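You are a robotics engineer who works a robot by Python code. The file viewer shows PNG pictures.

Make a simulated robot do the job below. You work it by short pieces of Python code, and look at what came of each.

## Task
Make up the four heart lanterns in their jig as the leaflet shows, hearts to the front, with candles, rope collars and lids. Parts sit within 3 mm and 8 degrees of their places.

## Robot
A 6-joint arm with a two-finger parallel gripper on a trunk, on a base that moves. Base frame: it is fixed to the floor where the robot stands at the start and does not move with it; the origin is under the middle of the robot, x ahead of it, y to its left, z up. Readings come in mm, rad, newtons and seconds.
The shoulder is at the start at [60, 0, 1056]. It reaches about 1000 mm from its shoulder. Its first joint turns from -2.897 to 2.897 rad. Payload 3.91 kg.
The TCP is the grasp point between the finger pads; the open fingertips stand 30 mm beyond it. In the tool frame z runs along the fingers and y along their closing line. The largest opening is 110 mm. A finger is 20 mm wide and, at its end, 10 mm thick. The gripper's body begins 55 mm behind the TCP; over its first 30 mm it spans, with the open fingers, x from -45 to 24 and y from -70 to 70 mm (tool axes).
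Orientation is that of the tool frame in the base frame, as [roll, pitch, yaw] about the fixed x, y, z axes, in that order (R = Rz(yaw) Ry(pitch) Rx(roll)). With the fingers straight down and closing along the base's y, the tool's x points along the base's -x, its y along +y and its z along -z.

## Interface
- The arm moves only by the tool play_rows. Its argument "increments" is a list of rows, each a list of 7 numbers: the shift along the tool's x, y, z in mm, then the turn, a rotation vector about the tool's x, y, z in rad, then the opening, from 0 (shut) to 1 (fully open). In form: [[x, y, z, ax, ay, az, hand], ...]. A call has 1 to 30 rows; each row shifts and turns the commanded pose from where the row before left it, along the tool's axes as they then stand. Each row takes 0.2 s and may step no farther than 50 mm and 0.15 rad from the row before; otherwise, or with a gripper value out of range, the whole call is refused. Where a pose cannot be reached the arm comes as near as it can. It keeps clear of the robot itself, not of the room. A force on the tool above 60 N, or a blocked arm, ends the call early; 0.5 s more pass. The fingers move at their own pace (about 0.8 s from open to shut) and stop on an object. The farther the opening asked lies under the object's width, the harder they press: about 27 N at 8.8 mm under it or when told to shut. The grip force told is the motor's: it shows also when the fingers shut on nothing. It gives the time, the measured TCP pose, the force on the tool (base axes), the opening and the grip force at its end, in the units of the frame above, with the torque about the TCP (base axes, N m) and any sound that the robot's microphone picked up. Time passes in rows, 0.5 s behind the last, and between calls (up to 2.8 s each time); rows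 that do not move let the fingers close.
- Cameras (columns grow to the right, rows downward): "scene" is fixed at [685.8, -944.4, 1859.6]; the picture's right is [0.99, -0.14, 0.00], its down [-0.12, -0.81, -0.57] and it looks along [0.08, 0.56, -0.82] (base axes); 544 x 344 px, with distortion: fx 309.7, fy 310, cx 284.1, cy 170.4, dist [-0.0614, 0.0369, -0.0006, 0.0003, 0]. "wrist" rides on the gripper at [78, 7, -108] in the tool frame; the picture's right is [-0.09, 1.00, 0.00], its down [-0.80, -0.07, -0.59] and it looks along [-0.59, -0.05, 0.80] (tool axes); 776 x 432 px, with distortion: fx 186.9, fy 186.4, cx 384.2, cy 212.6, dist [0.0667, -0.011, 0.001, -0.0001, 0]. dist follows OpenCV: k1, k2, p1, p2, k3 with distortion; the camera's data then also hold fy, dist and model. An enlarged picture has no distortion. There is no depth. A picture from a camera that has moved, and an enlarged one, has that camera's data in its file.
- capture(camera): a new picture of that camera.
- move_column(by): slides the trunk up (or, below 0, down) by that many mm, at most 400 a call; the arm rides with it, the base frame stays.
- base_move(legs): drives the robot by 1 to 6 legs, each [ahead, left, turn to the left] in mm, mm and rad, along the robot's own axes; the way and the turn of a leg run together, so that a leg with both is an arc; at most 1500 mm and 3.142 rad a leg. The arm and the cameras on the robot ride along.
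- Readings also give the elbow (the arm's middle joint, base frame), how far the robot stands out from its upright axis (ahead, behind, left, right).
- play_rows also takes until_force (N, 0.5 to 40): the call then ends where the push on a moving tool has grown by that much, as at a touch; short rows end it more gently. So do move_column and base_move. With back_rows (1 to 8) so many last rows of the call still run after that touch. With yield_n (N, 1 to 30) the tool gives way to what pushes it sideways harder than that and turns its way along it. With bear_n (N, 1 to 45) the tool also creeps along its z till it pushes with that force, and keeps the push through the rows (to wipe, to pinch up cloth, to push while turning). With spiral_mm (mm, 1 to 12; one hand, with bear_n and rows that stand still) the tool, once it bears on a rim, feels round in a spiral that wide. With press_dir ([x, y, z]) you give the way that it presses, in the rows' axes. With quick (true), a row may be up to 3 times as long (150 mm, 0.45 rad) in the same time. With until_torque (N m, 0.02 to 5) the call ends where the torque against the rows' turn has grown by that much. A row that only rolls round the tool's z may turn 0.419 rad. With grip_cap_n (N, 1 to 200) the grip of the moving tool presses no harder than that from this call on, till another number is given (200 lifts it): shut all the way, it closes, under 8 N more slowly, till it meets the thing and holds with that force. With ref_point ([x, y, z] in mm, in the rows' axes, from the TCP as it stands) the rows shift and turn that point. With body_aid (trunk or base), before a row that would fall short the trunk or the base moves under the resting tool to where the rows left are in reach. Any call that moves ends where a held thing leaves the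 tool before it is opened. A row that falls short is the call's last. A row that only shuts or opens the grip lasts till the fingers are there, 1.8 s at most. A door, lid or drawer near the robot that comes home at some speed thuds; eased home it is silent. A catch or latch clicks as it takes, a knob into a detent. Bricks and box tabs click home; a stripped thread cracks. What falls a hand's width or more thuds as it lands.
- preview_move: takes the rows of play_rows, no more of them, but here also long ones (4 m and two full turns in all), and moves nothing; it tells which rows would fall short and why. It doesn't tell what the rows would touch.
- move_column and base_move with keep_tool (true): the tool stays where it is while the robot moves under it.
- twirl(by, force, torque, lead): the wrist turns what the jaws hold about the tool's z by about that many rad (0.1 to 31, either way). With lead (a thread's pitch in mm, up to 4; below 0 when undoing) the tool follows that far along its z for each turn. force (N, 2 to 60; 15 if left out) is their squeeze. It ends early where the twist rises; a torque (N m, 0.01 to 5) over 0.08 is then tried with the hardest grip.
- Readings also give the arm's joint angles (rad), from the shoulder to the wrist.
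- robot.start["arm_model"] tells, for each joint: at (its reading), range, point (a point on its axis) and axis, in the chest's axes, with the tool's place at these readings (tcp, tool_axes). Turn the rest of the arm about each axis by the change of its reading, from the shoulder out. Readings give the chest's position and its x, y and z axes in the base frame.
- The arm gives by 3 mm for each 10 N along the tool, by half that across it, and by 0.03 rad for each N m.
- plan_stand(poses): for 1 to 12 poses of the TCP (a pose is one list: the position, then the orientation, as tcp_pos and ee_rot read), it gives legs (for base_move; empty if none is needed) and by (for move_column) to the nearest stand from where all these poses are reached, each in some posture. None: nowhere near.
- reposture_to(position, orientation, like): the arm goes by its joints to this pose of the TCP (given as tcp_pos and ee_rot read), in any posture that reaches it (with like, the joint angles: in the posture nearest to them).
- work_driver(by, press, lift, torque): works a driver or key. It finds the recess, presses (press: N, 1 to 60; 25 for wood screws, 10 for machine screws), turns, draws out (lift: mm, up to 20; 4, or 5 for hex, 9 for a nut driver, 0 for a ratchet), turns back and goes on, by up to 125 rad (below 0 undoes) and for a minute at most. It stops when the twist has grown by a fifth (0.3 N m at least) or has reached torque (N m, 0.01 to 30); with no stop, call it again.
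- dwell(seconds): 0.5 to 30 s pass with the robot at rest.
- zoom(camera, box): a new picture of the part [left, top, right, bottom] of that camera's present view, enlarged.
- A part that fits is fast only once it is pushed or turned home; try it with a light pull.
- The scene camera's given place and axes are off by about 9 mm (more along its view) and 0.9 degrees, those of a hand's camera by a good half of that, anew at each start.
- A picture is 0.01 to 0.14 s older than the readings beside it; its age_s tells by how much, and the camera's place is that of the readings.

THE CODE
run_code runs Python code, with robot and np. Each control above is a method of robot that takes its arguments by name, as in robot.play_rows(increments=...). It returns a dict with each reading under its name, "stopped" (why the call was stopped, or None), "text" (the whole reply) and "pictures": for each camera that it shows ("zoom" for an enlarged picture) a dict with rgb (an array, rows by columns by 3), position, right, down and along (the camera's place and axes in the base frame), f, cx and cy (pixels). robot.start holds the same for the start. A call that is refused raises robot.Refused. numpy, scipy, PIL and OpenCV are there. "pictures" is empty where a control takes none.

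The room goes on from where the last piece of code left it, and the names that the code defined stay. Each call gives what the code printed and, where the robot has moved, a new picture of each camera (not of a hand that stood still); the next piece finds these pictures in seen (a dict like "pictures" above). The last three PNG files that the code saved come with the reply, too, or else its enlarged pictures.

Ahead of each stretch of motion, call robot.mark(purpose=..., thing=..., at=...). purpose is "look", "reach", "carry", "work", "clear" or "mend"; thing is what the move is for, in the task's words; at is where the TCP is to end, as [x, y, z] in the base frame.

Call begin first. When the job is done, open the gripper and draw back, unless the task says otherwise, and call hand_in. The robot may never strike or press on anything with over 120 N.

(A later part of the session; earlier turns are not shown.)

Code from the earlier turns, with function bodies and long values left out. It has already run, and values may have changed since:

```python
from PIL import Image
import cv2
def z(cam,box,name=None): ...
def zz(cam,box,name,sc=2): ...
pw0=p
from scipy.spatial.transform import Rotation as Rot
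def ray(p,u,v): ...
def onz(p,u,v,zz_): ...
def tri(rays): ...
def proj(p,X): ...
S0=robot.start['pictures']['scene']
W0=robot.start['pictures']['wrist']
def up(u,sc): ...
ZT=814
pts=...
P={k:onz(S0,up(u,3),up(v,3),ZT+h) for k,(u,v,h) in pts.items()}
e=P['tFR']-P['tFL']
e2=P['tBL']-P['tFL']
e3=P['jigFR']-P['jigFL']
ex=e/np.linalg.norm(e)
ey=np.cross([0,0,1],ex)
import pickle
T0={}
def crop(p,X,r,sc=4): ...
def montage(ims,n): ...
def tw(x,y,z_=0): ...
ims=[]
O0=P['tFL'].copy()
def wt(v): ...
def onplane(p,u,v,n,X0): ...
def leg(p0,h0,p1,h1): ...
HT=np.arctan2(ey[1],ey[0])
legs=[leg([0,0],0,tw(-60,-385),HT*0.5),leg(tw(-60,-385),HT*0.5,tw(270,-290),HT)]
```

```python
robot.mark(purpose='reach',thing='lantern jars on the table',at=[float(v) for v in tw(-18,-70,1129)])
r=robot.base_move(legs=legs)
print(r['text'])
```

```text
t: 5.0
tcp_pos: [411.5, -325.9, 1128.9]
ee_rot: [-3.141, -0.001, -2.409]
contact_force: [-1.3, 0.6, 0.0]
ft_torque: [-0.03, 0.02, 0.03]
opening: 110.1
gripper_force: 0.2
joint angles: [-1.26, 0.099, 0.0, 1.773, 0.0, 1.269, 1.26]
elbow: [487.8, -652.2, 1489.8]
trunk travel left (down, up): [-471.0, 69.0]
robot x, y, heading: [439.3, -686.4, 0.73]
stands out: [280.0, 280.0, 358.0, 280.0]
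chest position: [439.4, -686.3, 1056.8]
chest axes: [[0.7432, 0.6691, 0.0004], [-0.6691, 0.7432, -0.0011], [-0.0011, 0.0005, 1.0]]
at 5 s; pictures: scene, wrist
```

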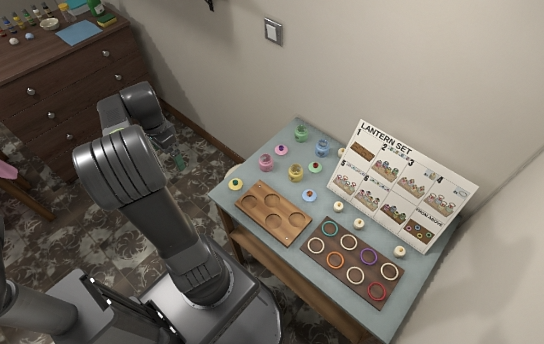

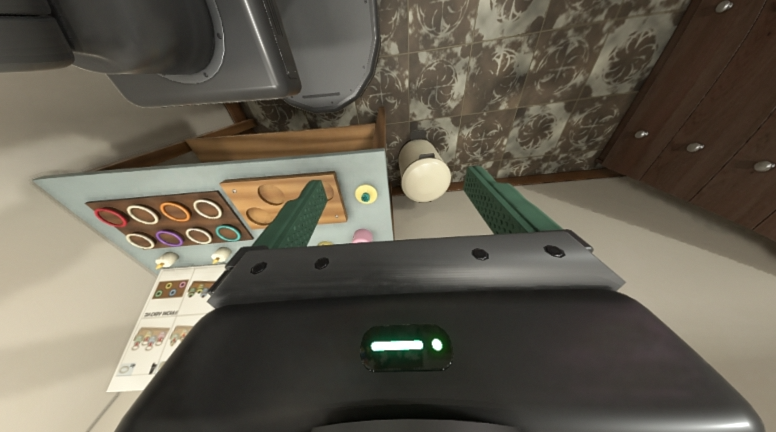

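```python
import time
last=r
print({k:r[k] for k in ['tcp_pos','ee_rot']})
VIEWS={}
def snapw(name,boxes=None):
    t0=time.time()
    c=robot.capture(camera='wrist'); full=c['pictures']['wrist']
    tiles=[z('wrist',b) for b in boxes]
    VIEWS[name]=dict(cam='wrist',full=full,tiles=tiles,tcp=np.array(last['tcp_pos']),rot=np.array(last['ee_rot']),opening=last['opening'])
    pickle.dump(VIEWS[name],open(f'v_{name}.pkl','wb'))
    print(name,len(tiles),'tiles',round(time.time()-t0,1),'s')
VIEWS['S0']=dict(cam='scene',full=S0,tiles=list(T0.values()))
snapw('w1',[[l,t,l+130,t+72] for (l,t) in [(20,165),(80,190),(140,190),(200,165),(280,145),(290,180),(130,220),(410,150)]])
montage([Image.fromarray(t['rgb']) for t in VIEWS['w1']['tiles']],2).save('a.png')
print([t['f'] for t in VIEWS['w1']['tiles']])
```

```text
{'tcp_pos': [411.5, -325.9, 1128.9], 'ee_rot': [-3.141, -0.001, -2.409]}
w1 8 tiles 9.5 s
[1210.3, 1182.9, 1158.1, 1137.9, 1132.6, 1129.1, 1161.9, 1136.7]
at 5 s; pictures: a.png
```

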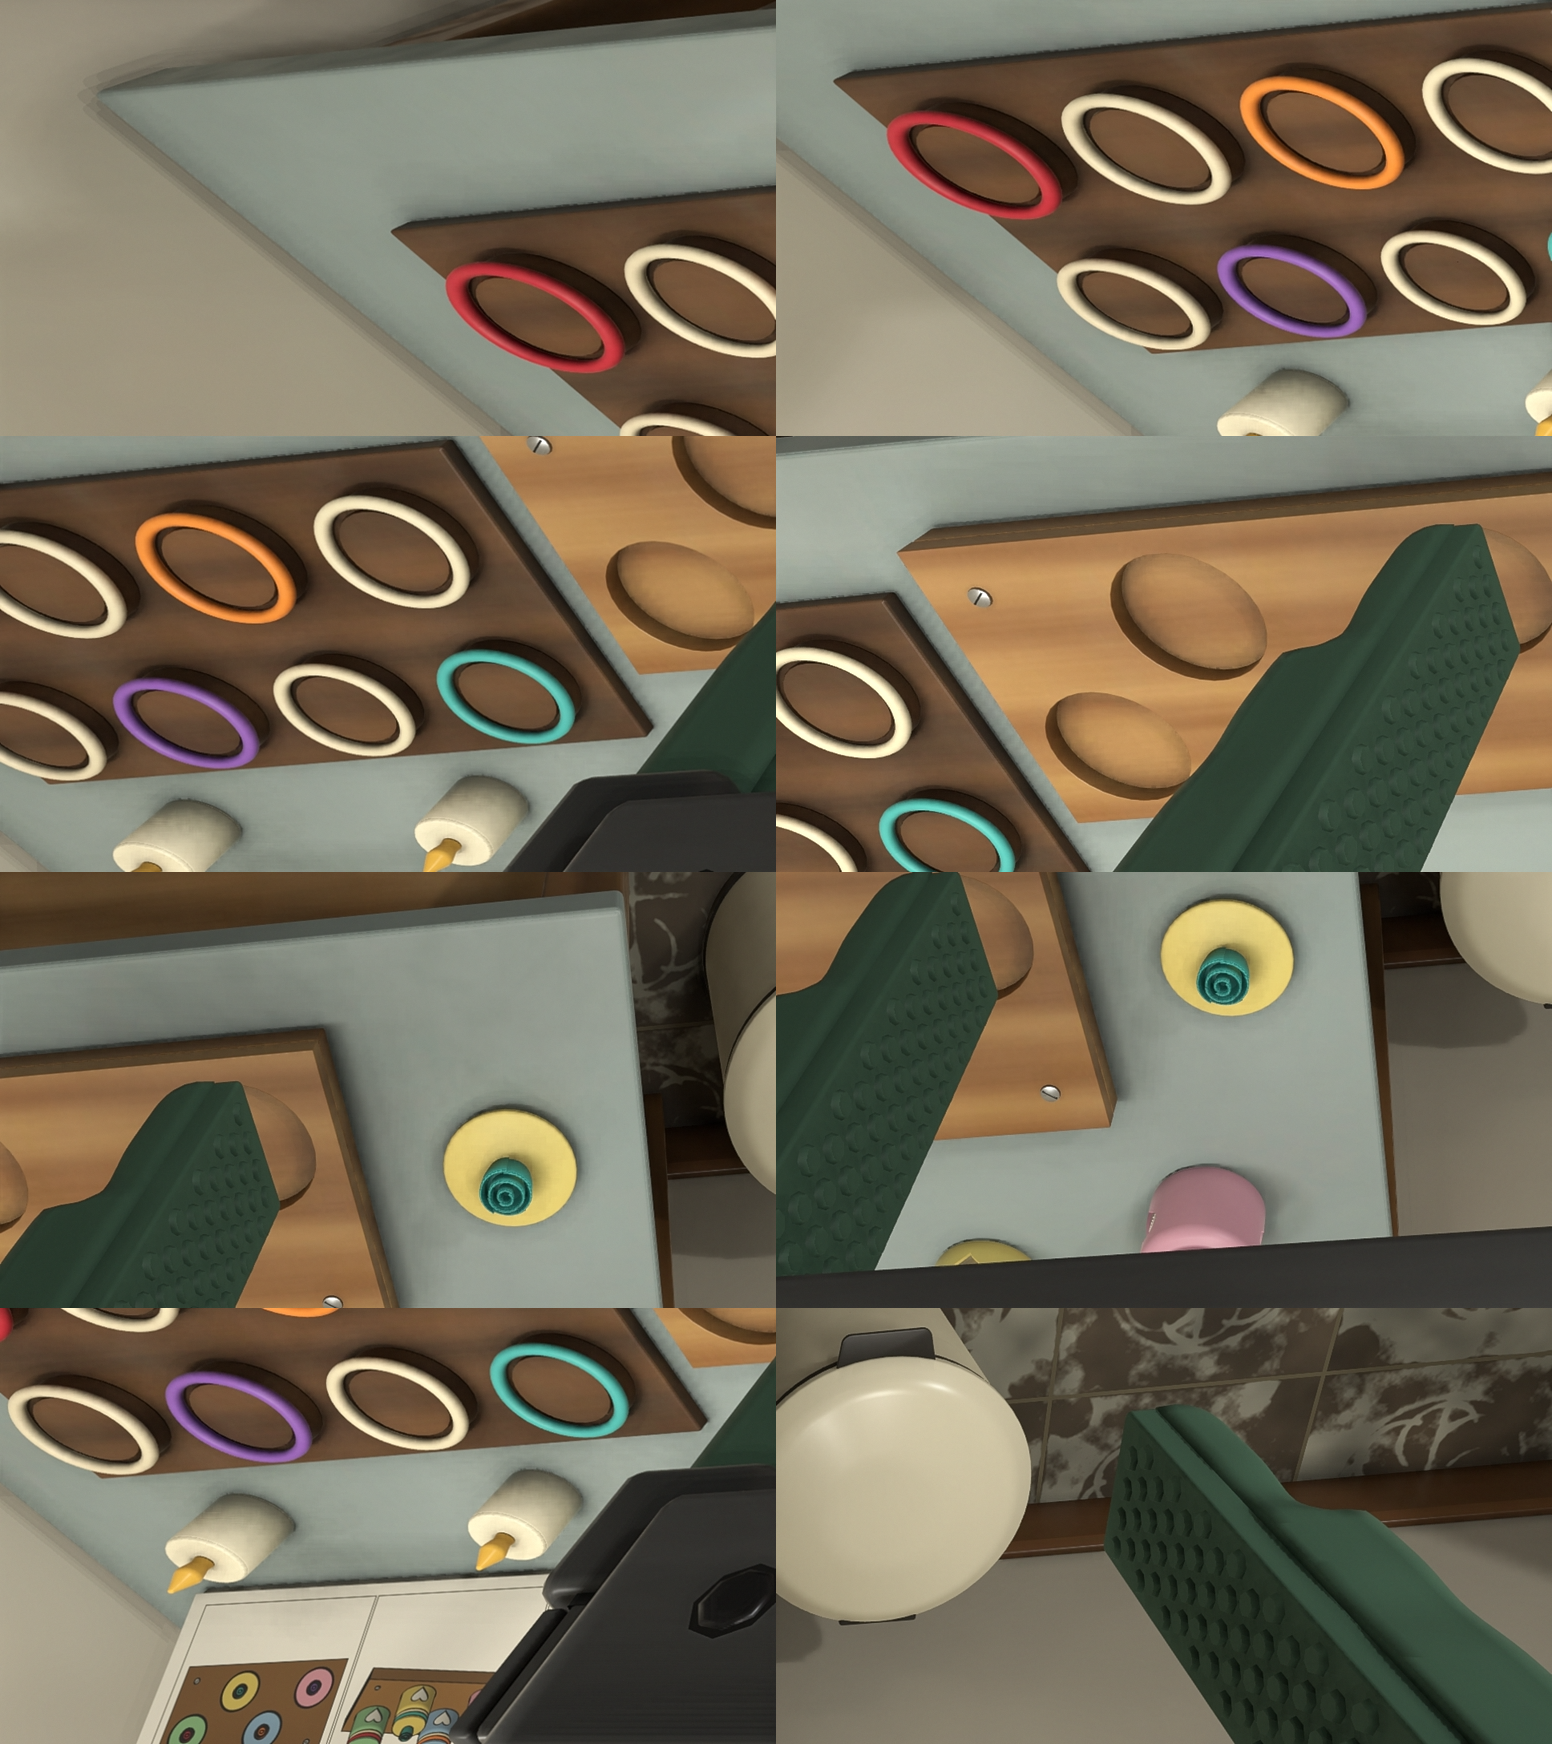

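```python
p=zz('scene',[125,118,215,175],'a.png'); ph1=p
p=zz('scene',[90,70,250,175],'b.png')
montage([Image.fromarray(z('wrist',b)['rgb']) for b in ([235,170,365,242],[450,160,580,232],[200,200,330,272],[490,200,620,272])],2).save('c.png')
```

```text
at 5 s; pictures: a.png, b.png, c.png
```

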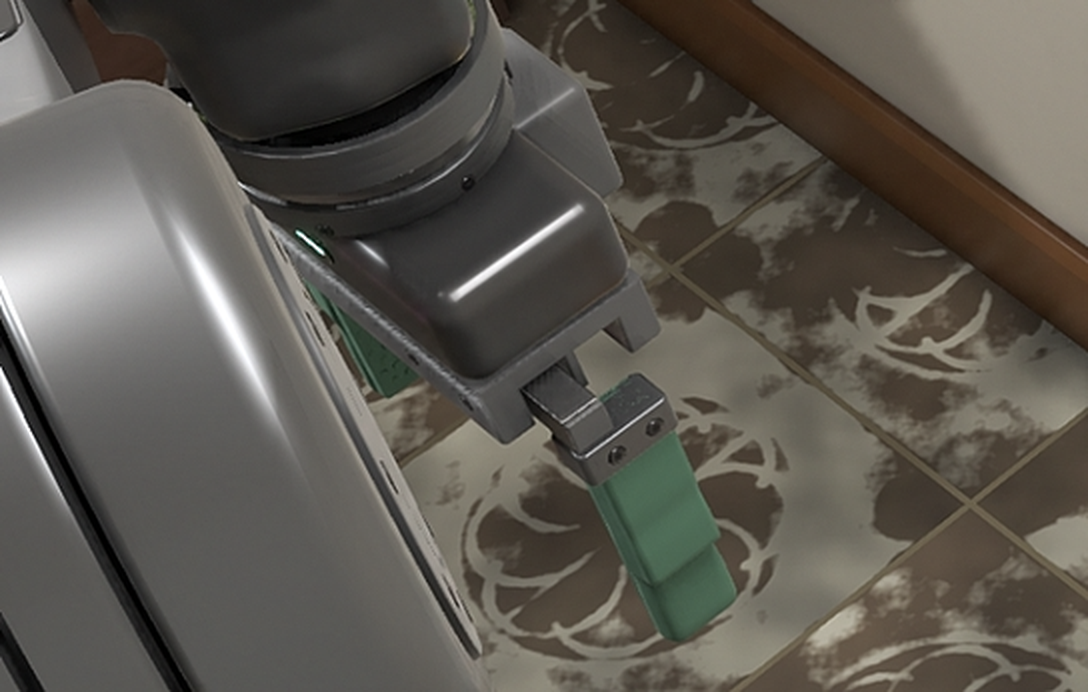

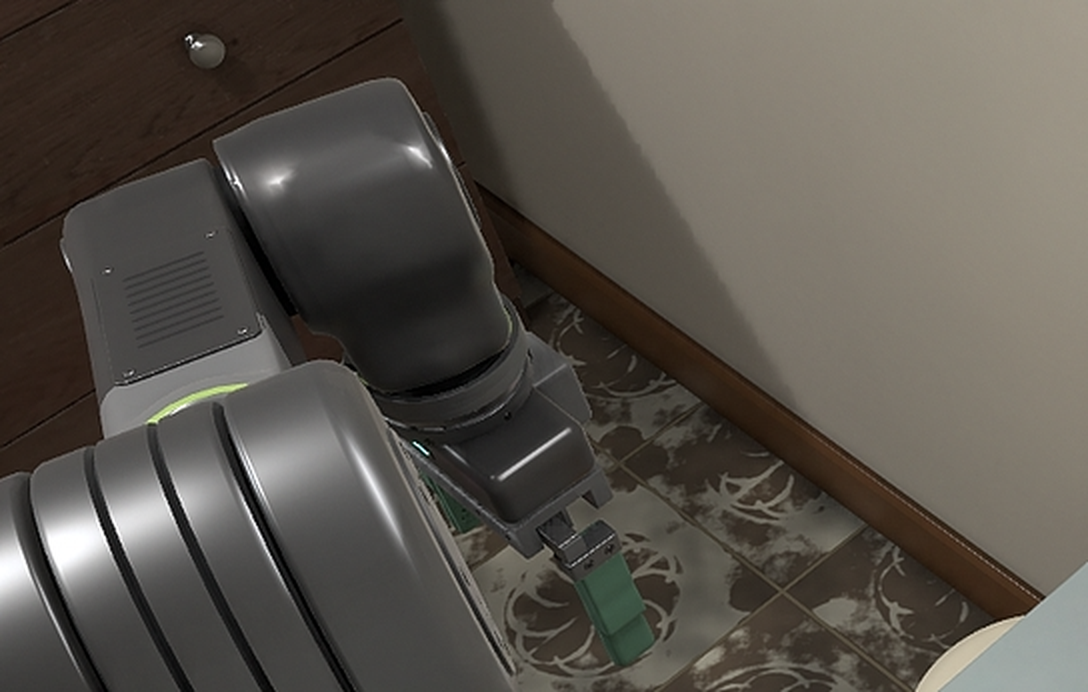

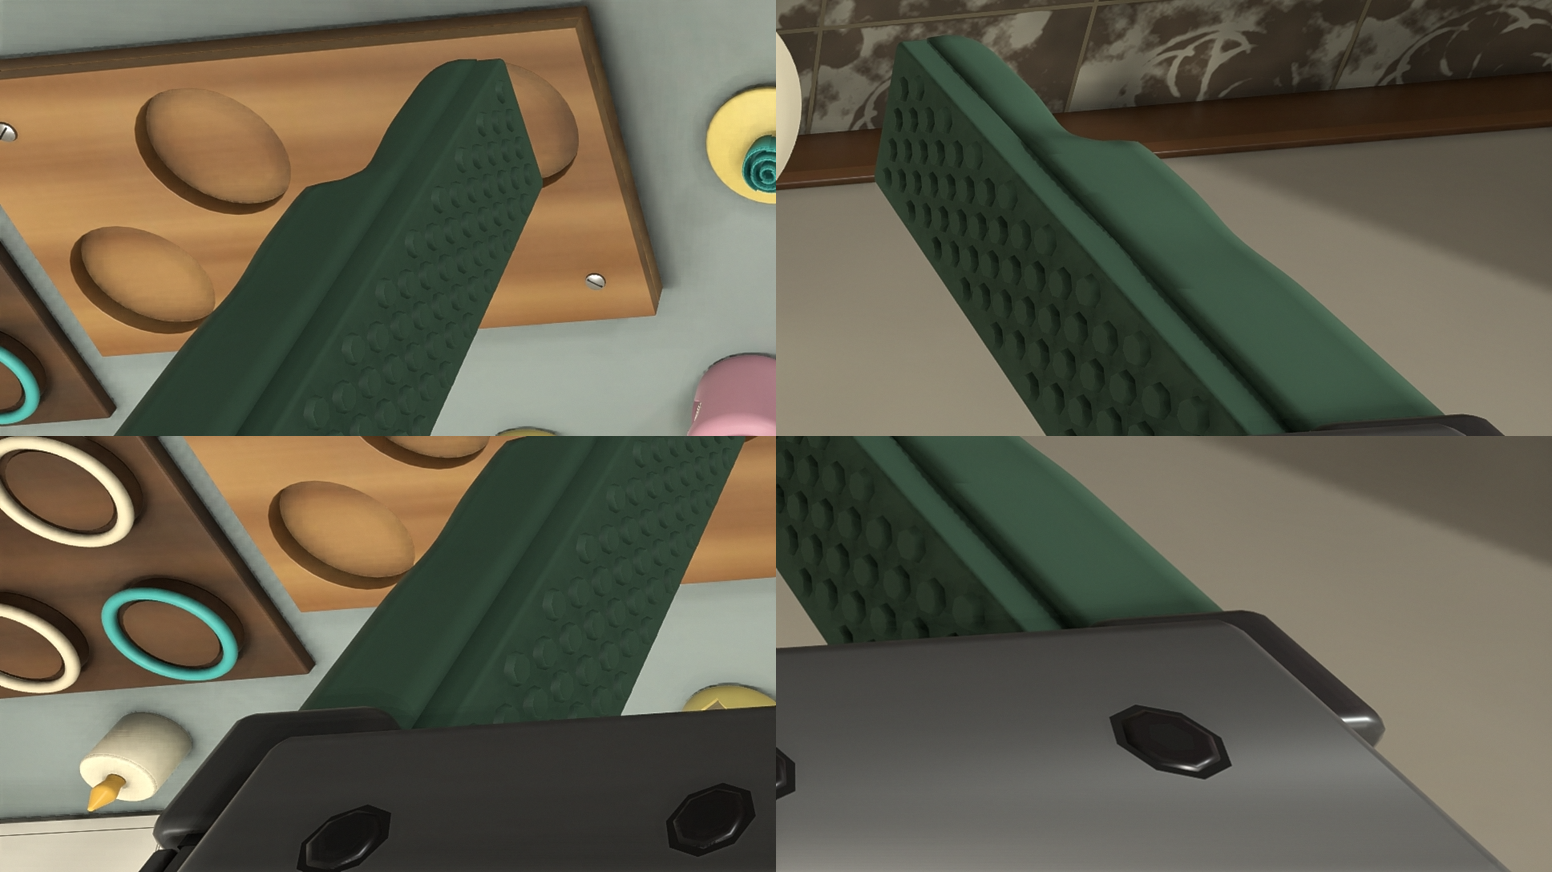

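```python
from scipy.ndimage import map_coordinates, gaussian_filter, gaussian_filter1d
# ---------- model ----------
PAR={'scene':np.zeros(6),'wrist':np.zeros(6)}   # dt (cam axes, mm), rotvec (cam axes, rad)
PRI={'scene':(np.zeros(6),np.array([7,7,12,.012,.012,.012])),'wrist':(np.zeros(6),np.array([4,4,6,.008,.008,.008]))}
def camfix(vn,p,par=None):
    par=par or PAR
    V=VIEWS[vn]; R=np.stack([p['right'],p['down'],p['along']],1).astype(float)
    U,_,Vt=np.linalg.svd(R); R=U@Vt
    d=par[V['cam']]; pos=np.array(p['position'],float)+R@d[:3]; R=R@Rot.from_rotvec(d[3:]).as_matrix()
    if 'v_'+vn in par:
        e=par['v_'+vn]; Q=Rot.from_rotvec(e[3:]).as_matrix(); pos=V['tcp']+Q@(pos-V['tcp'])+e[:3]; R=Q@R
    q=dict(p); q.update(position=pos,right=R[:,0],down=R[:,1],along=R[:,2]); return q
def nrm(p,uv):
    uv=np.atleast_2d(np.array(uv,float))
    return np.stack([(uv[:,0]-p['cx'])/p['f'],(uv[:,1]-p['cy'])/p['f'],np.ones(len(uv))],1)
OBS=[]   # dict(view, feat, kind, xyz(normalised rays), side, rpar, w)
def featgeom(f,par):
    F=FEAT[f]; c=par[F['xy']]
    return np.array([c[0],c[1],sum(par[k][0] for k in F['z'])]),(par[F['R']][0] if 'R' in F else 0),(par[F['r']][0] if 'r' in F else 0)
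FEAT={}
def resid_one(o,par,cache):
    if o['view'] not in cache:
        q=camfix(o['view'],VIEWS[o['view']]['full'],par); cache[o['view']]=(q['position'],np.stack([q['right'],q['down'],q['along']],1))
    pos,R=cache[o['view']]; D=o['n']@R.T; D/=np.linalg.norm(D,axis=1)[:,None]
    c,Rr,r=featgeom(o['feat'],par)
    if o['kind']=='pt':
        Xc=R.T@(c-pos); return (Xc[:2]-o['n'][0,:2]*Xc[2])/o['s']
    if o['kind']=='side':
        Dh=D[:,:2]/np.linalg.norm(D[:,:2],axis=1)[:,None]; v=c[:2]-pos[:2]
        return (np.abs(Dh[:,0]*v[1]-Dh[:,1]*v[0])-Rr)/o['s']
    Q=pos+D*((c[2]-pos[2])/D[:,2])[:,None]-c; rho=np.linalg.norm(Q[:,:2],axis=1); n=Q[:,:2]/rho[:,None]
    dn=(D[:,:2]*n).sum(1); s=(rho-Rr)*np.abs(D[:,2])/np.sqrt(D[:,2]**2+dn**2)
    return (s-o['side']*r)/o['s']
def solve(keys=None,obs=None,verbose=True):
    obs=OBS if obs is None else obs
    keys=list(PAR) if keys is None else keys
    idx={};n=0
    for k in keys: idx[k]=slice(n,n+len(PAR[k])); n+=len(PAR[k])
    sc=np.concatenate([np.array([1,1,1,.003,.003,.003]) if len(PAR[k])==6 else np.ones(len(PAR[k])) for k in keys])
    def deps(o):
        F=FEAT[o['feat']]; return [k for k in set([VIEWS[o['view']]['cam'],'v_'+o['view'],F['xy'],F.get('R'),F.get('r')]+list(F['z'])) if k in idx]
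    for it in range(12):
        H=np.zeros((n,n));g=np.zeros(n);cache={};pc={}
        for o in obs:
            dk=deps(o)
            if not dk: continue
            r0=resid_one(o,PAR,cache); J=[];I=[]
            for k in dk:
                for j in range(len(PAR[k])):
                    h=sc[idx[k]][j]*1e-3; par=dict(PAR); a=PAR[k].copy(); a[j]+=h; par[k]=a
                    cc=pc.setdefault((k,j),{}) if len(a)==6 else cache
                    J.append((resid_one(o,par,cc)-r0)/h); I.append(idx[k].start+j)
            J=np.array(J).T; w=1/(1+(r0/(2.0 if it>2 else 30))**2)*min(1,o.get('neff',6)/len(r0))
            H[np.ix_(I,I)]+=J.T@(J*w[:,None]); g[I]+=J.T@(w*r0)
        for k in keys:
            m,s=PRI.get(k,(PAR[k],np.full(len(PAR[k]),300.))); ii=np.arange(n)[idx[k]]
            H[ii,ii]+=1/np.array(s)**2; g[ii]+=(PAR[k]-m)/np.array(s)**2
        dx=-np.linalg.solve(H,g)
        for k in keys: PAR[k]=PAR[k]+dx[idx[k]]
        if it>3 and np.abs(dx/sc).max()<0.01: break
    sd=np.sqrt(np.diag(np.linalg.inv(H)))
    global SD; SD={k:sd[idx[k]] for k in keys}
def show(keys=None):
    for k in (keys or PAR):
        f=np.array([1,1,1,1e3,1e3,1e3]) if len(PAR[k])==6 else 1
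        print(k,np.array2string(PAR[k]*f,precision=2),'+-',np.array2string(SD[k]*f,precision=2) if k in SD else '')
def report(th=0):
    c={}
    for o in OBS:
        r=resid_one(o,PAR,c)*o['s']; m=np.median(np.abs(r))
        if m>th: print(o['view'],o['feat'],o['kind'],o.get('side'),len(r),'med|r| %.2f mean %.2f'%(m,np.median(r)))
def addview(vn,st=0.3,sr=0.001):
    PAR['v_'+vn]=np.zeros(6); PRI['v_'+vn]=(np.zeros(6),np.array([st]*3+[sr]*3))
def addpt(vn,p,f,uv,s=0.5): OBS.append(dict(view=vn,feat=f,kind='pt',n=nrm(p,uv),s=s))
def setp(k,v,s=None):
    PAR[k]=np.atleast_1d(np.array(v,float))
    if s is not None: PRI[k]=(PAR[k].copy(),np.full(len(PAR[k]),s))
RINGS=['teal','cr1','cr2','orange','purple','cr3','cr4','red']
setp('zt',814,20); setp('hring',19,10); setp('hjig',19,10); setp('Rring',26.6,3); setp('rring',2.8,1); setp('Rhole',31.5,3)
for k in RINGS: setp(k,P[k][:2]); FEAT[k]=dict(xy=k,z=['zt','hring'],R='Rring',r='rring')
for k in ['h1','h2','h3','h4']: setp(k,P[k][:2]); FEAT[k]=dict(xy=k,z=['zt','hjig'],R='Rhole')
for k in ['jigFL','jigFR','jigBL','jigBR']: setp(k,P[k][:2]); FEAT[k]=dict(xy=k,z=['zt','hjig'])
addview('w1')
def curve(vn,p,f,side=0,n=90):
    q=camfix(vn,p); c,R,r=featgeom(f,PAR); a=np.linspace(0,2*np.pi,n,endpoint=False)
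    N=np.stack([np.cos(a),np.sin(a),0*a],1); T=np.stack([-np.sin(a),np.cos(a),0*a],1); X=c+R*N
    d=X-q['position']; m=np.cross(T,d); m/=np.linalg.norm(m,axis=1)[:,None]; m*=np.sign((m*N).sum(1))[:,None]
    X=X+side*r*m; uv=proj(q,X); nn=proj(q,X+m*0.1)-uv; ppm=np.linalg.norm(nn,axis=1)*10
    t=proj(q,X+T*0.1)-uv; t/=np.linalg.norm(t,axis=1)[:,None]; n2=np.stack([t[:,1],-t[:,0]],1); n2*=np.sign((n2*nn).sum(1))[:,None]
    return uv,n2,np.abs((n2*nn).sum(1))*10,X,N
def overlay(vn,p,feats,sc=2):
    im=cv2.resize(p['rgb'],None,fx=sc,fy=sc,interpolation=cv2.INTER_CUBIC)
    for f in feats:
        if 'R' in FEAT[f]:
            for side in ([-1,1] if 'r' in FEAT[f] else [0]):
                for u,v in curve(vn,p,f,side,48)[0]:
                    if abs(u)<5000 and abs(v)<5000: cv2.circle(im,(int(round((u+.5)*sc-.5)),int(round((v+.5)*sc-.5))),1,(0,0,255),-1)
        else:
            u,v=proj(camfix(vn,p),featgeom(f,PAR)[0])[0]
            if abs(u)<5000 and abs(v)<5000: cv2.drawMarker(im,(int(round((u+.5)*sc-.5)),int(round((v+.5)*sc-.5))),(0,0,255),0,9)
    return Image.fromarray(im)
T=VIEWS['w1']['tiles']
def mpt(i,u,v): return T[i],(u-776*(i%2),v-436*(i//2))
for f,i,u,v in [('red',1,975,165),('cr3',1,1146,149),('orange',1,1322,133),('cr4',1,1134,304),('purple',1,1292,291),('cr2',1,1453,277),('cr1',2,392,552),('teal',2,506,696),('jigFR',3,898,551),('jigBR',3,1077,823),('jigFL',4,313,1050),('jigBL',5,1111,1126)]:
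    p,uv=mpt(i,u,v); addpt('w1',p,f,uv,1.0)
for f in RINGS+['jigFL','jigFR','jigBL','jigBR']:
    o,d=ray(S0,up(pts[f][0],3),up(pts[f][1],3)); addpt('S0',T0[f],f,proj(T0[f],o+1000*d)[0],2.0)
solve(); show(['scene','wrist','zt','hring','hjig'])
montage([overlay('w1',T[i],list(FEAT),1) for i in (1,2,3,5)]+[overlay('S0',T0[k],list(FEAT),1) for k in ('h2','h3','cr2','cr3')],2).save('a.png')
```

```text
scene [ -1.35  -1.73  -2.66   7.23 -10.59  -9.25] +- [ 6.37  6.32 11.06  6.22  7.    7.32]
wrist [-0.52 -0.42  1.65 -0.35 -5.28  3.1 ] +- [3.93 3.86 5.54 6.29 5.87 5.93]
zt [820.85] +- [10.41]
hring [19.31] +- [6.81]
hjig [20.41] +- [6.81]
at 5 s; pictures: a.png
```

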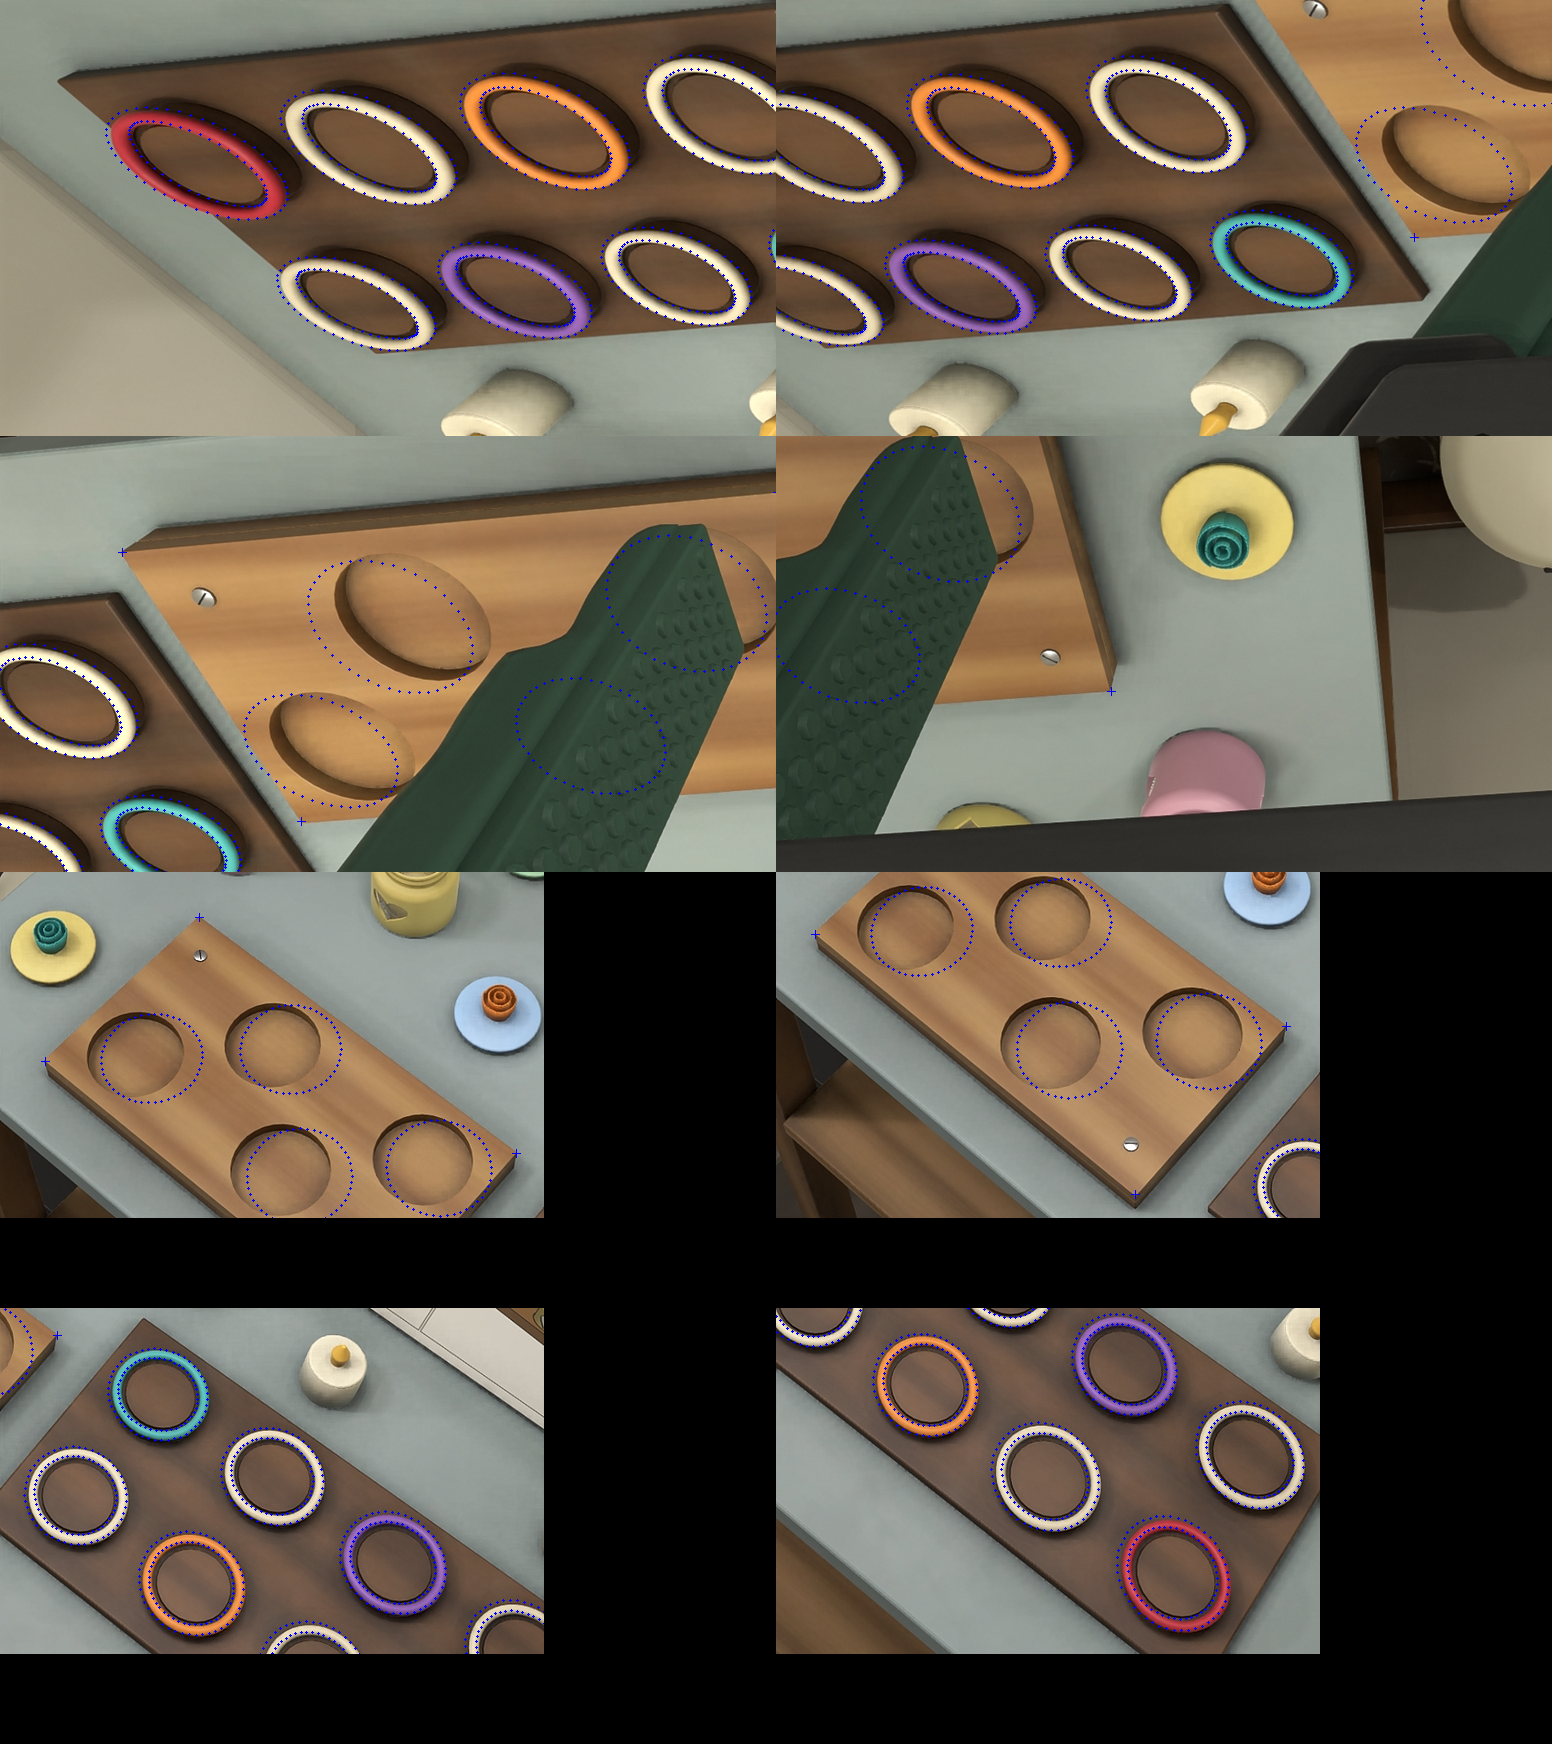

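```python
def gmask(p):
    # mask of the gripper (fingers are dark green) is handled by robust fitting; here only picture borders
    return None
def edges(vn,p,f,side=0,wmm=1.5,pol=0,sel=None,n=120,minG=4,s=0.25,neff=8,add=True,ch=None):
    uv,n2,ppm,X,N=curve(vn,p,f,side,n); H,W=p['rgb'].shape[:2]
    img=gaussian_filter(p['rgb'].astype(float),(0.8,0.8,0)); out=[]; q=camfix(vn,p)
    view=X[:,:2]-q['position'][:2]; view/=np.linalg.norm(view,axis=1)[:,None]; far=(view*N[:,:2]).sum(1)
    for i in range(n):
        if sel is not None and not sel(far[i],uv[i],X[i]): continue
        w=max(2.5,wmm*ppm[i])
        if not(w+3<uv[i,0]<W-w-3 and w+3<uv[i,1]<H-w-3): continue
        ts=np.arange(-w-1,w+1.01,0.25); tg=np.array([-n2[i,1],n2[i,0]]); prof=0
        for o_ in (-1.5,0,1.5):
            xy=uv[i]+ts[:,None]*n2[i]+o_*tg
            prof=prof+np.stack([map_coordinates(img[...,c],[xy[:,1],xy[:,0]],order=1) for c in range(3)],1)/3
        if ch is not None: prof=np.repeat(ch(prof)[:,None],3,1)
        G=gaussian_filter1d(prof,2,axis=0,order=1,mode='nearest')*4; m=np.linalg.norm(G,axis=1)/np.sqrt(3)
        if pol: m=m*(np.sign(G.sum(1))==pol)
        j=np.argmax(m[3:-3])+3
        if m[j]<minG or j in(3,len(m)-4): continue
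        dd=m[j-1]-2*m[j]+m[j+1]; t=ts[j]+(0.125*(m[j-1]-m[j+1])/dd if dd<0 else 0)
        out.append(uv[i]+t*n2[i])
    if len(out)<8: return None
    o=dict(view=vn,feat=f,kind='edge',side=side,n=nrm(p,out),s=s,neff=neff*len(out)/n+1,uv=np.array(out),tile=p)
    if add:
        OBS[:]=[x for x in OBS if not(x['view']==vn and x['feat']==f and (x['kind']=='pt' or (x['kind']=='edge' and x.get('side')==side)))]; OBS.append(o)
    return o
def best(vn,f):
    b=None
    for p in VIEWS[vn]['tiles']:
        H,W=p['rgb'].shape[:2]
        uv=curve(vn,p,f,0,24)[0] if 'R' in FEAT[f] else proj(camfix(vn,p),featgeom(f,PAR)[0])
        m=np.minimum.reduce([uv[:,0],W-uv[:,0],uv[:,1],H-uv[:,1]]); sc=(m>8).mean()*1000+min(m.min(),100)+p['f']/20
        if b is None or sc>b[0]: b=(sc,p)
    return b[1]
def ringfit(vn,f,wmm=1.8,**k):
    p=best(vn,f); mx=lambda pr:pr.max(1)
    return edges(vn,p,f,1,wmm,-1,ch=mx,**k),edges(vn,p,f,-1,wmm,1,ch=mx,**k)
def reinit(f,key=None):
    key=key or f; o,d=ray(S0,up(pts[key][0],3),up(pts[key][1],3)); uv=proj(T0[key],o+1000*d)[0]
    PAR[FEAT[f]['xy']]=onz(camfix('S0',T0[key]),*uv,featgeom(f,PAR)[0][2])[:2]
for k in ['h1','h2','h3','h4']: reinit(k)
PAR['Rhole'][0]=30
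JARS=['pink','blue','yellow','green']; LIDS=['lidP','lidB','lidY','lidG']; CANS=['c1','c2','c3','c4']
setp('hjar',60,10); setp('Rrim',21.5,3); setp('rrim',0.8,0.5); setp('Rbody',29,3); setp('hlid',7,5); setp('Rlid',28,3); setp('hcan',32,10); setp('Rcan',17.7,3)
for k in JARS: setp(k,[0,0]); FEAT[k]=dict(xy=k,z=['zt','hjar'],R='Rrim',r='rrim'); FEAT[k+'B']=dict(xy=k,z=['zt'],R='Rbody'); reinit(k)
for k in LIDS: setp(k,[0,0]); FEAT[k]=dict(xy=k,z=['zt','hlid'],R='Rlid'); reinit(k)
for k in CANS: setp(k,[0,0]); FEAT[k]=dict(xy=k,z=['zt','hcan'],R='Rcan'); reinit(k)
for it in range(2):
    for vn in ('S0','w1'):
        for f in RINGS: ringfit(vn,f,2.5 if it==0 else 1.3)
    for f in ['h1','h2','h3','h4']: edges('S0',best('S0',f),f,0,2.0,1,minG=2)
    for f in ['h3','h4']: edges('w1',best('w1',f),f,0,2.0,1,minG=2)
    solve()
show(['scene','wrist','zt','hring','hjig','Rring','rring','Rhole']); report(0.15)
def ovcrop(vn,f,feats=None,rmm=45,size=390,dz=0,p=None,dots=True):
    p=p or best(vn,f); q=camfix(vn,p); c=featgeom(f,PAR)[0]+[0,0,dz]; u,v=proj(q,c)[0]; r=rmm*p['f']/((c-q['position'])@q['along']); s=size/(2*r)
    M=np.array([[s,0,size/2-s*u],[0,s,size/2-s*v]]); im=cv2.warpAffine(p['rgb'],M,(size,size),flags=cv2.INTER_CUBIC)
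    for g in ([f] if feats is None else feats):
        if 'R' not in FEAT[g]:
            x=M@np.r_[proj(q,featgeom(g,PAR)[0])[0],1]; cv2.drawMarker(im,(int(round(x[0])),int(round(x[1]))),(0,0,255),0,9); continue
        for side in ([-1,1] if 'r' in FEAT[g] else [0]):
            for x in curve(vn,p,g,side,36)[0]:
                x=M@np.r_[x,1]
                if np.abs(x).max()<1e4: cv2.circle(im,(int(round(x[0])),int(round(x[1]))),1,(0,0,255),-1)
        if dots:
          for o in OBS:
            if o['view']==vn and o['feat']==g and o.get('tile') is p:
                for x in o['uv']:
                    x=np.round(M@np.r_[x,1]).astype(int)
                    if 0<=x[0]<size and 0<=x[1]<size: im[x[1]:x[1]+2,x[0]:x[0]+2]=(255,0,0)
    cv2.putText(im,vn+' '+f,(3,14),0,0.5,(255,255,0),1)
    return Image.fromarray(im)
montage([ovcrop('S0',f,[f,f+'B'],55,dz=-30) for f in JARS]+[ovcrop('S0',f) for f in LIDS+CANS+['h1','h2','h3','h4']],4).save('a.png')
```

```text
scene [-10.18   1.49  17.42  10.9   -8.25 -15.14] +- [5.54 4.65 9.95 3.06 4.13 5.2 ]
wrist [-2.83  2.37 -0.02  3.19 -0.48  2.03] +- [3.8  3.65 5.21 1.44 3.82 4.92]
zt [827.01] +- [9.23]
hring [19.89] +- [6.71]
hjig [21.37] +- [6.72]
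Rring [25.55] +- [0.31]
rring [2.39] +- [0.03]
Rhole [29.49] +- [0.36]
w1 jigFR pt None 2 med|r| 0.32 mean 0.32
w1 jigBR pt None 2 med|r| 0.41 mean -0.41
w1 jigFL pt None 2 med|r| 0.24 mean -0.12
w1 jigBL pt None 2 med|r| 0.26 mean -0.07
S0 jigFL pt None 2 med|r| 1.20 mean -1.20
S0 jigFR pt None 2 med|r| 1.91 mean 0.73
S0 jigBL pt None 2 med|r| 1.07 mean -1.07
S0 jigBR pt None 2 med|r| 2.67 mean -1.36
S0 purple edge -1 120 med|r| 0.16 mean 0.11
S0 red edge -1 120 med|r| 0.20 mean 0.18
w1 teal edge -1 120 med|r| 0.24 mean -0.01
w1 cr1 edge -1 120 med|r| 0.21 mean -0.10
w1 cr2 edge 1 120 med|r| 0.24 mean 0.09
w1 cr2 edge -1 120 med|r| 0.21 mean 0.01
w1 orange edge 1 120 med|r| 0.17 mean 0.08
w1 orange edge -1 120 med|r| 0.23 mean 0.02
w1 purple edge 1 120 med|r| 0.43 mean -0.43
w1 purple edge -1 120 med|r| 0.21 mean 0.15
w1 cr3 edge 1 120 med|r| 0.23 mean 0.07
w1 cr3 edge -1 120 med|r| 0.30 mean 0.01
w1 cr4 edge 1 120 med|r| 0.31 mean -0.26
w1 cr4 edge -1 120 med|r| 0.24 mean -0.03
w1 red edge 1 120 med|r| 0.30 mean -0.25
w1 red edge -1 120 med|r| 0.22 mean 0.12
at 5 s; pictures: a.png
```

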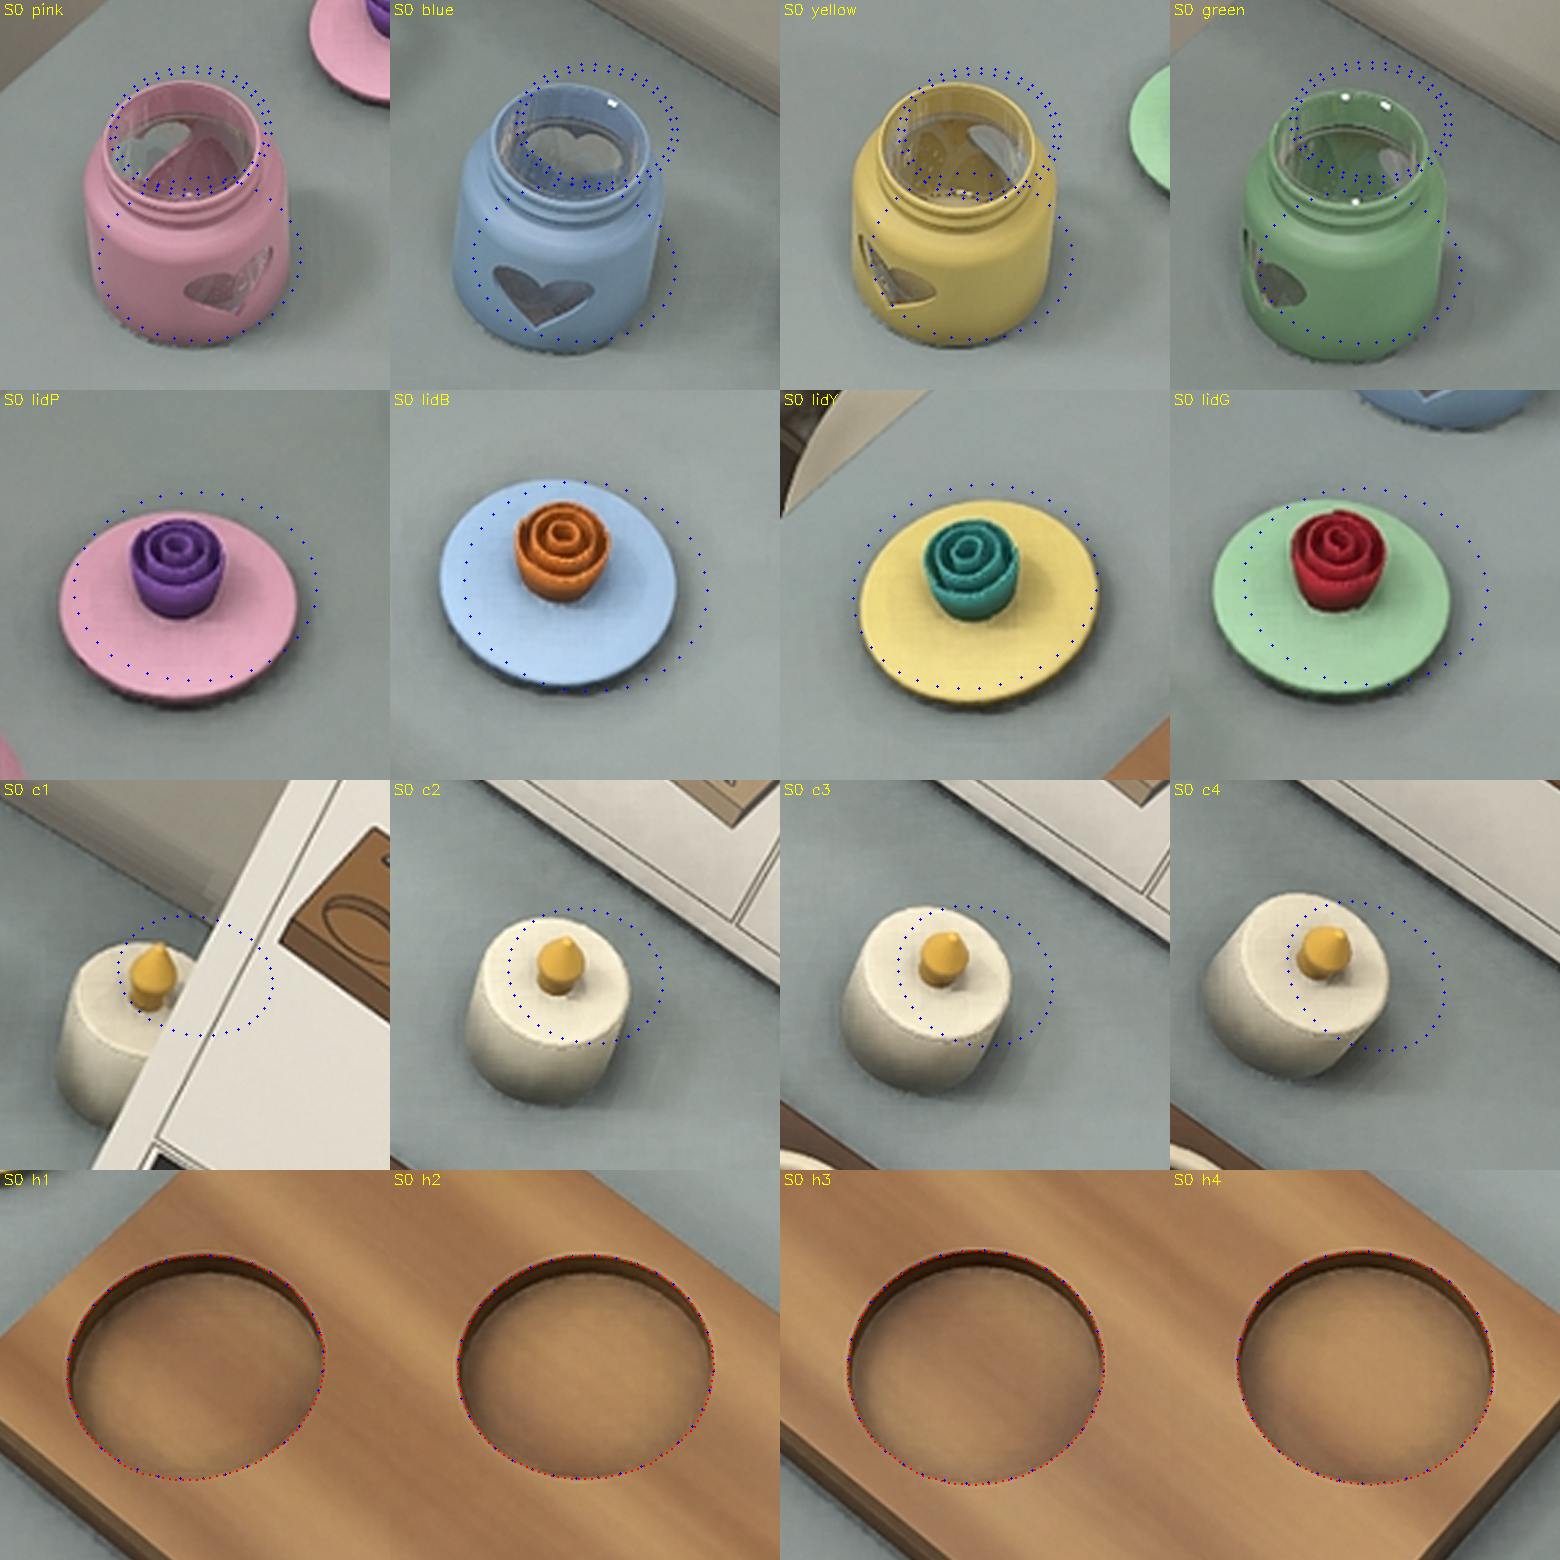

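```python
OBS[:]=[o for o in OBS if not(o['view']=='S0' and o['kind']=='pt')]
def cropM(vn,f,rmm=45,size=390,dz=0,p=None):
    p=p or best(vn,f); q=camfix(vn,p); c=featgeom(f,PAR)[0]+[0,0,dz]; u,v=proj(q,c)[0]; r=rmm*p['f']/((c-q['position'])@q['along']); s=size/(2*r)
    return p,q,(lambda x,y:(u+(x%size-size/2)/s,v+(y%size-size/2)/s))
def recentre(vn,f,x,y,**k):
    p,q,inv=cropM(vn,f,**k); PAR[FEAT[f]['xy']]=onz(q,*inv(x,y),featgeom(f,PAR)[0][2])[:2]
for f,x,y in [('pink',182,140),('blue',571,143),('yellow',958,146),('green',1349,147)]: recentre('S0',f,x,y,rmm=55,dz=-30)
for f,x,y in [('lidP',178,604),('lidB',558,582),('lidY',979,600),('lidG',1331,595),('c1',148,997),('c2',556,981),('c3',936,972),('c4',1313,963)]: recentre('S0',f,x,y)
PAR['Rlid'][0]=27.3; PAR['Rcan'][0]=17
def sides(vn,f,z0,z1,wmm=1.5,p=None,s=0.25,which=(-1,1),add=True):
    # straight outlines of an upright cylinder (feature f), between heights z0..z1 above the feature's own z
    p=p or best(vn,f); q=camfix(vn,p); c,R,_=featgeom(f,PAR); v=c[:2]-q['position'][:2]; L=np.linalg.norm(v)
    if L<R*1.2: return
    v/=L; img=gaussian_filter(p['rgb'].astype(float),(0.8,0.8,0)); H,W=img.shape[:2]; out=[]
    for sg in which:
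        n=np.r_[-v*R/L+sg*np.array([-v[1],v[0]])*np.sqrt(1-(R/L)**2),0]
        for h in np.linspace(z0,z1,12):
            ts=np.arange(-wmm,wmm+.001,0.05); xy=proj(q,c+[0,0,h]+(R+ts[:,None])*n)
            if xy.min()<3 or xy[:,0].max()>W-3 or xy[:,1].max()>H-3: continue
            prof=np.stack([map_coordinates(img[...,k],[xy[:,1],xy[:,0]],order=1) for k in range(3)],1)
            m=np.linalg.norm(gaussian_filter1d(prof,3,axis=0,order=1,mode='nearest'),axis=1); j=np.argmax(m)
            if 2<j<len(m)-3: out.append(xy[j])
    if len(out)<6: return
    o=dict(view=vn,feat=f,kind='side',n=nrm(p,out),s=s,neff=3,uv=np.array(out),tile=p)
    if add: OBS[:]=[x for x in OBS if not(x['view']==vn and x['feat']==f and x['kind']=='side')]; OBS.append(o)
    return o
for it in range(2):
    for f in JARS:
        edges('S0',best('S0',f),f,1,1.2,0,sel=lambda fa,uv,X:fa>0.55)
        edges('S0',best('S0',f),f,-1,1.0,1,sel=lambda fa,uv,X:fa<0.3)
        sides('S0',f+'B',8,38,2)
        edges('S0',best('S0',f+'B'),f+'B',0,3,0,sel=lambda fa,uv,X:fa<-0.7,s=0.6)
    for f in LIDS: edges('S0',best('S0',f),f,0,1.5,-1)
    edges('w1',best('w1','lidY'),'lidY',0,3,-1)
    for f in CANS: edges('S0',best('S0',f),f,0,1.5,-1,sel=(lambda fa,uv,X:True) if f!='c1' else (lambda fa,uv,X:wt(X)[0]<wt(featgeom('c1',PAR)[0])[0]-1))
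    solve()
show(['scene','wrist','zt','hring','hjig','Rring','rring','Rhole','hjar','Rrim','rrim','Rbody','hlid','Rlid','Rcan'])
montage([ovcrop('S0',f,[f,f+'B'],45,dz=-30) for f in JARS]+[ovcrop('S0',f,rmm=35) for f in LIDS+CANS],4).save('a.png')
montage([ovcrop('S0',f,[],40,size=700,dz=-30) for f in JARS],2).save('b.png')
```

```text
scene [-11.02   1.16  21.02  11.07  -9.9  -14.68] +- [5.43 4.43 9.72 2.56 3.74 5.07]
wrist [-3.25  2.41 -0.26  3.33 -1.13  1.83] +- [3.78 3.62 5.18 1.39 3.77 4.9 ]
zt [830.87] +- [7.83]
hring [19.32] +- [4.02]
hjig [20.89] +- [4.01]
Rring [25.38] +- [0.3]
rring [2.38] +- [0.03]
Rhole [29.3] +- [0.34]
hjar [58.87] +- [0.82]
Rrim [20.4] +- [0.25]
rrim [0.05] +- [0.11]
Rbody [28.1] +- [0.35]
hlid [6.73] +- [4.01]
Rlid [27.09] +- [0.32]
Rcan [16.52] +- [0.27]
at 5 s; pictures: a.png, b.png
```

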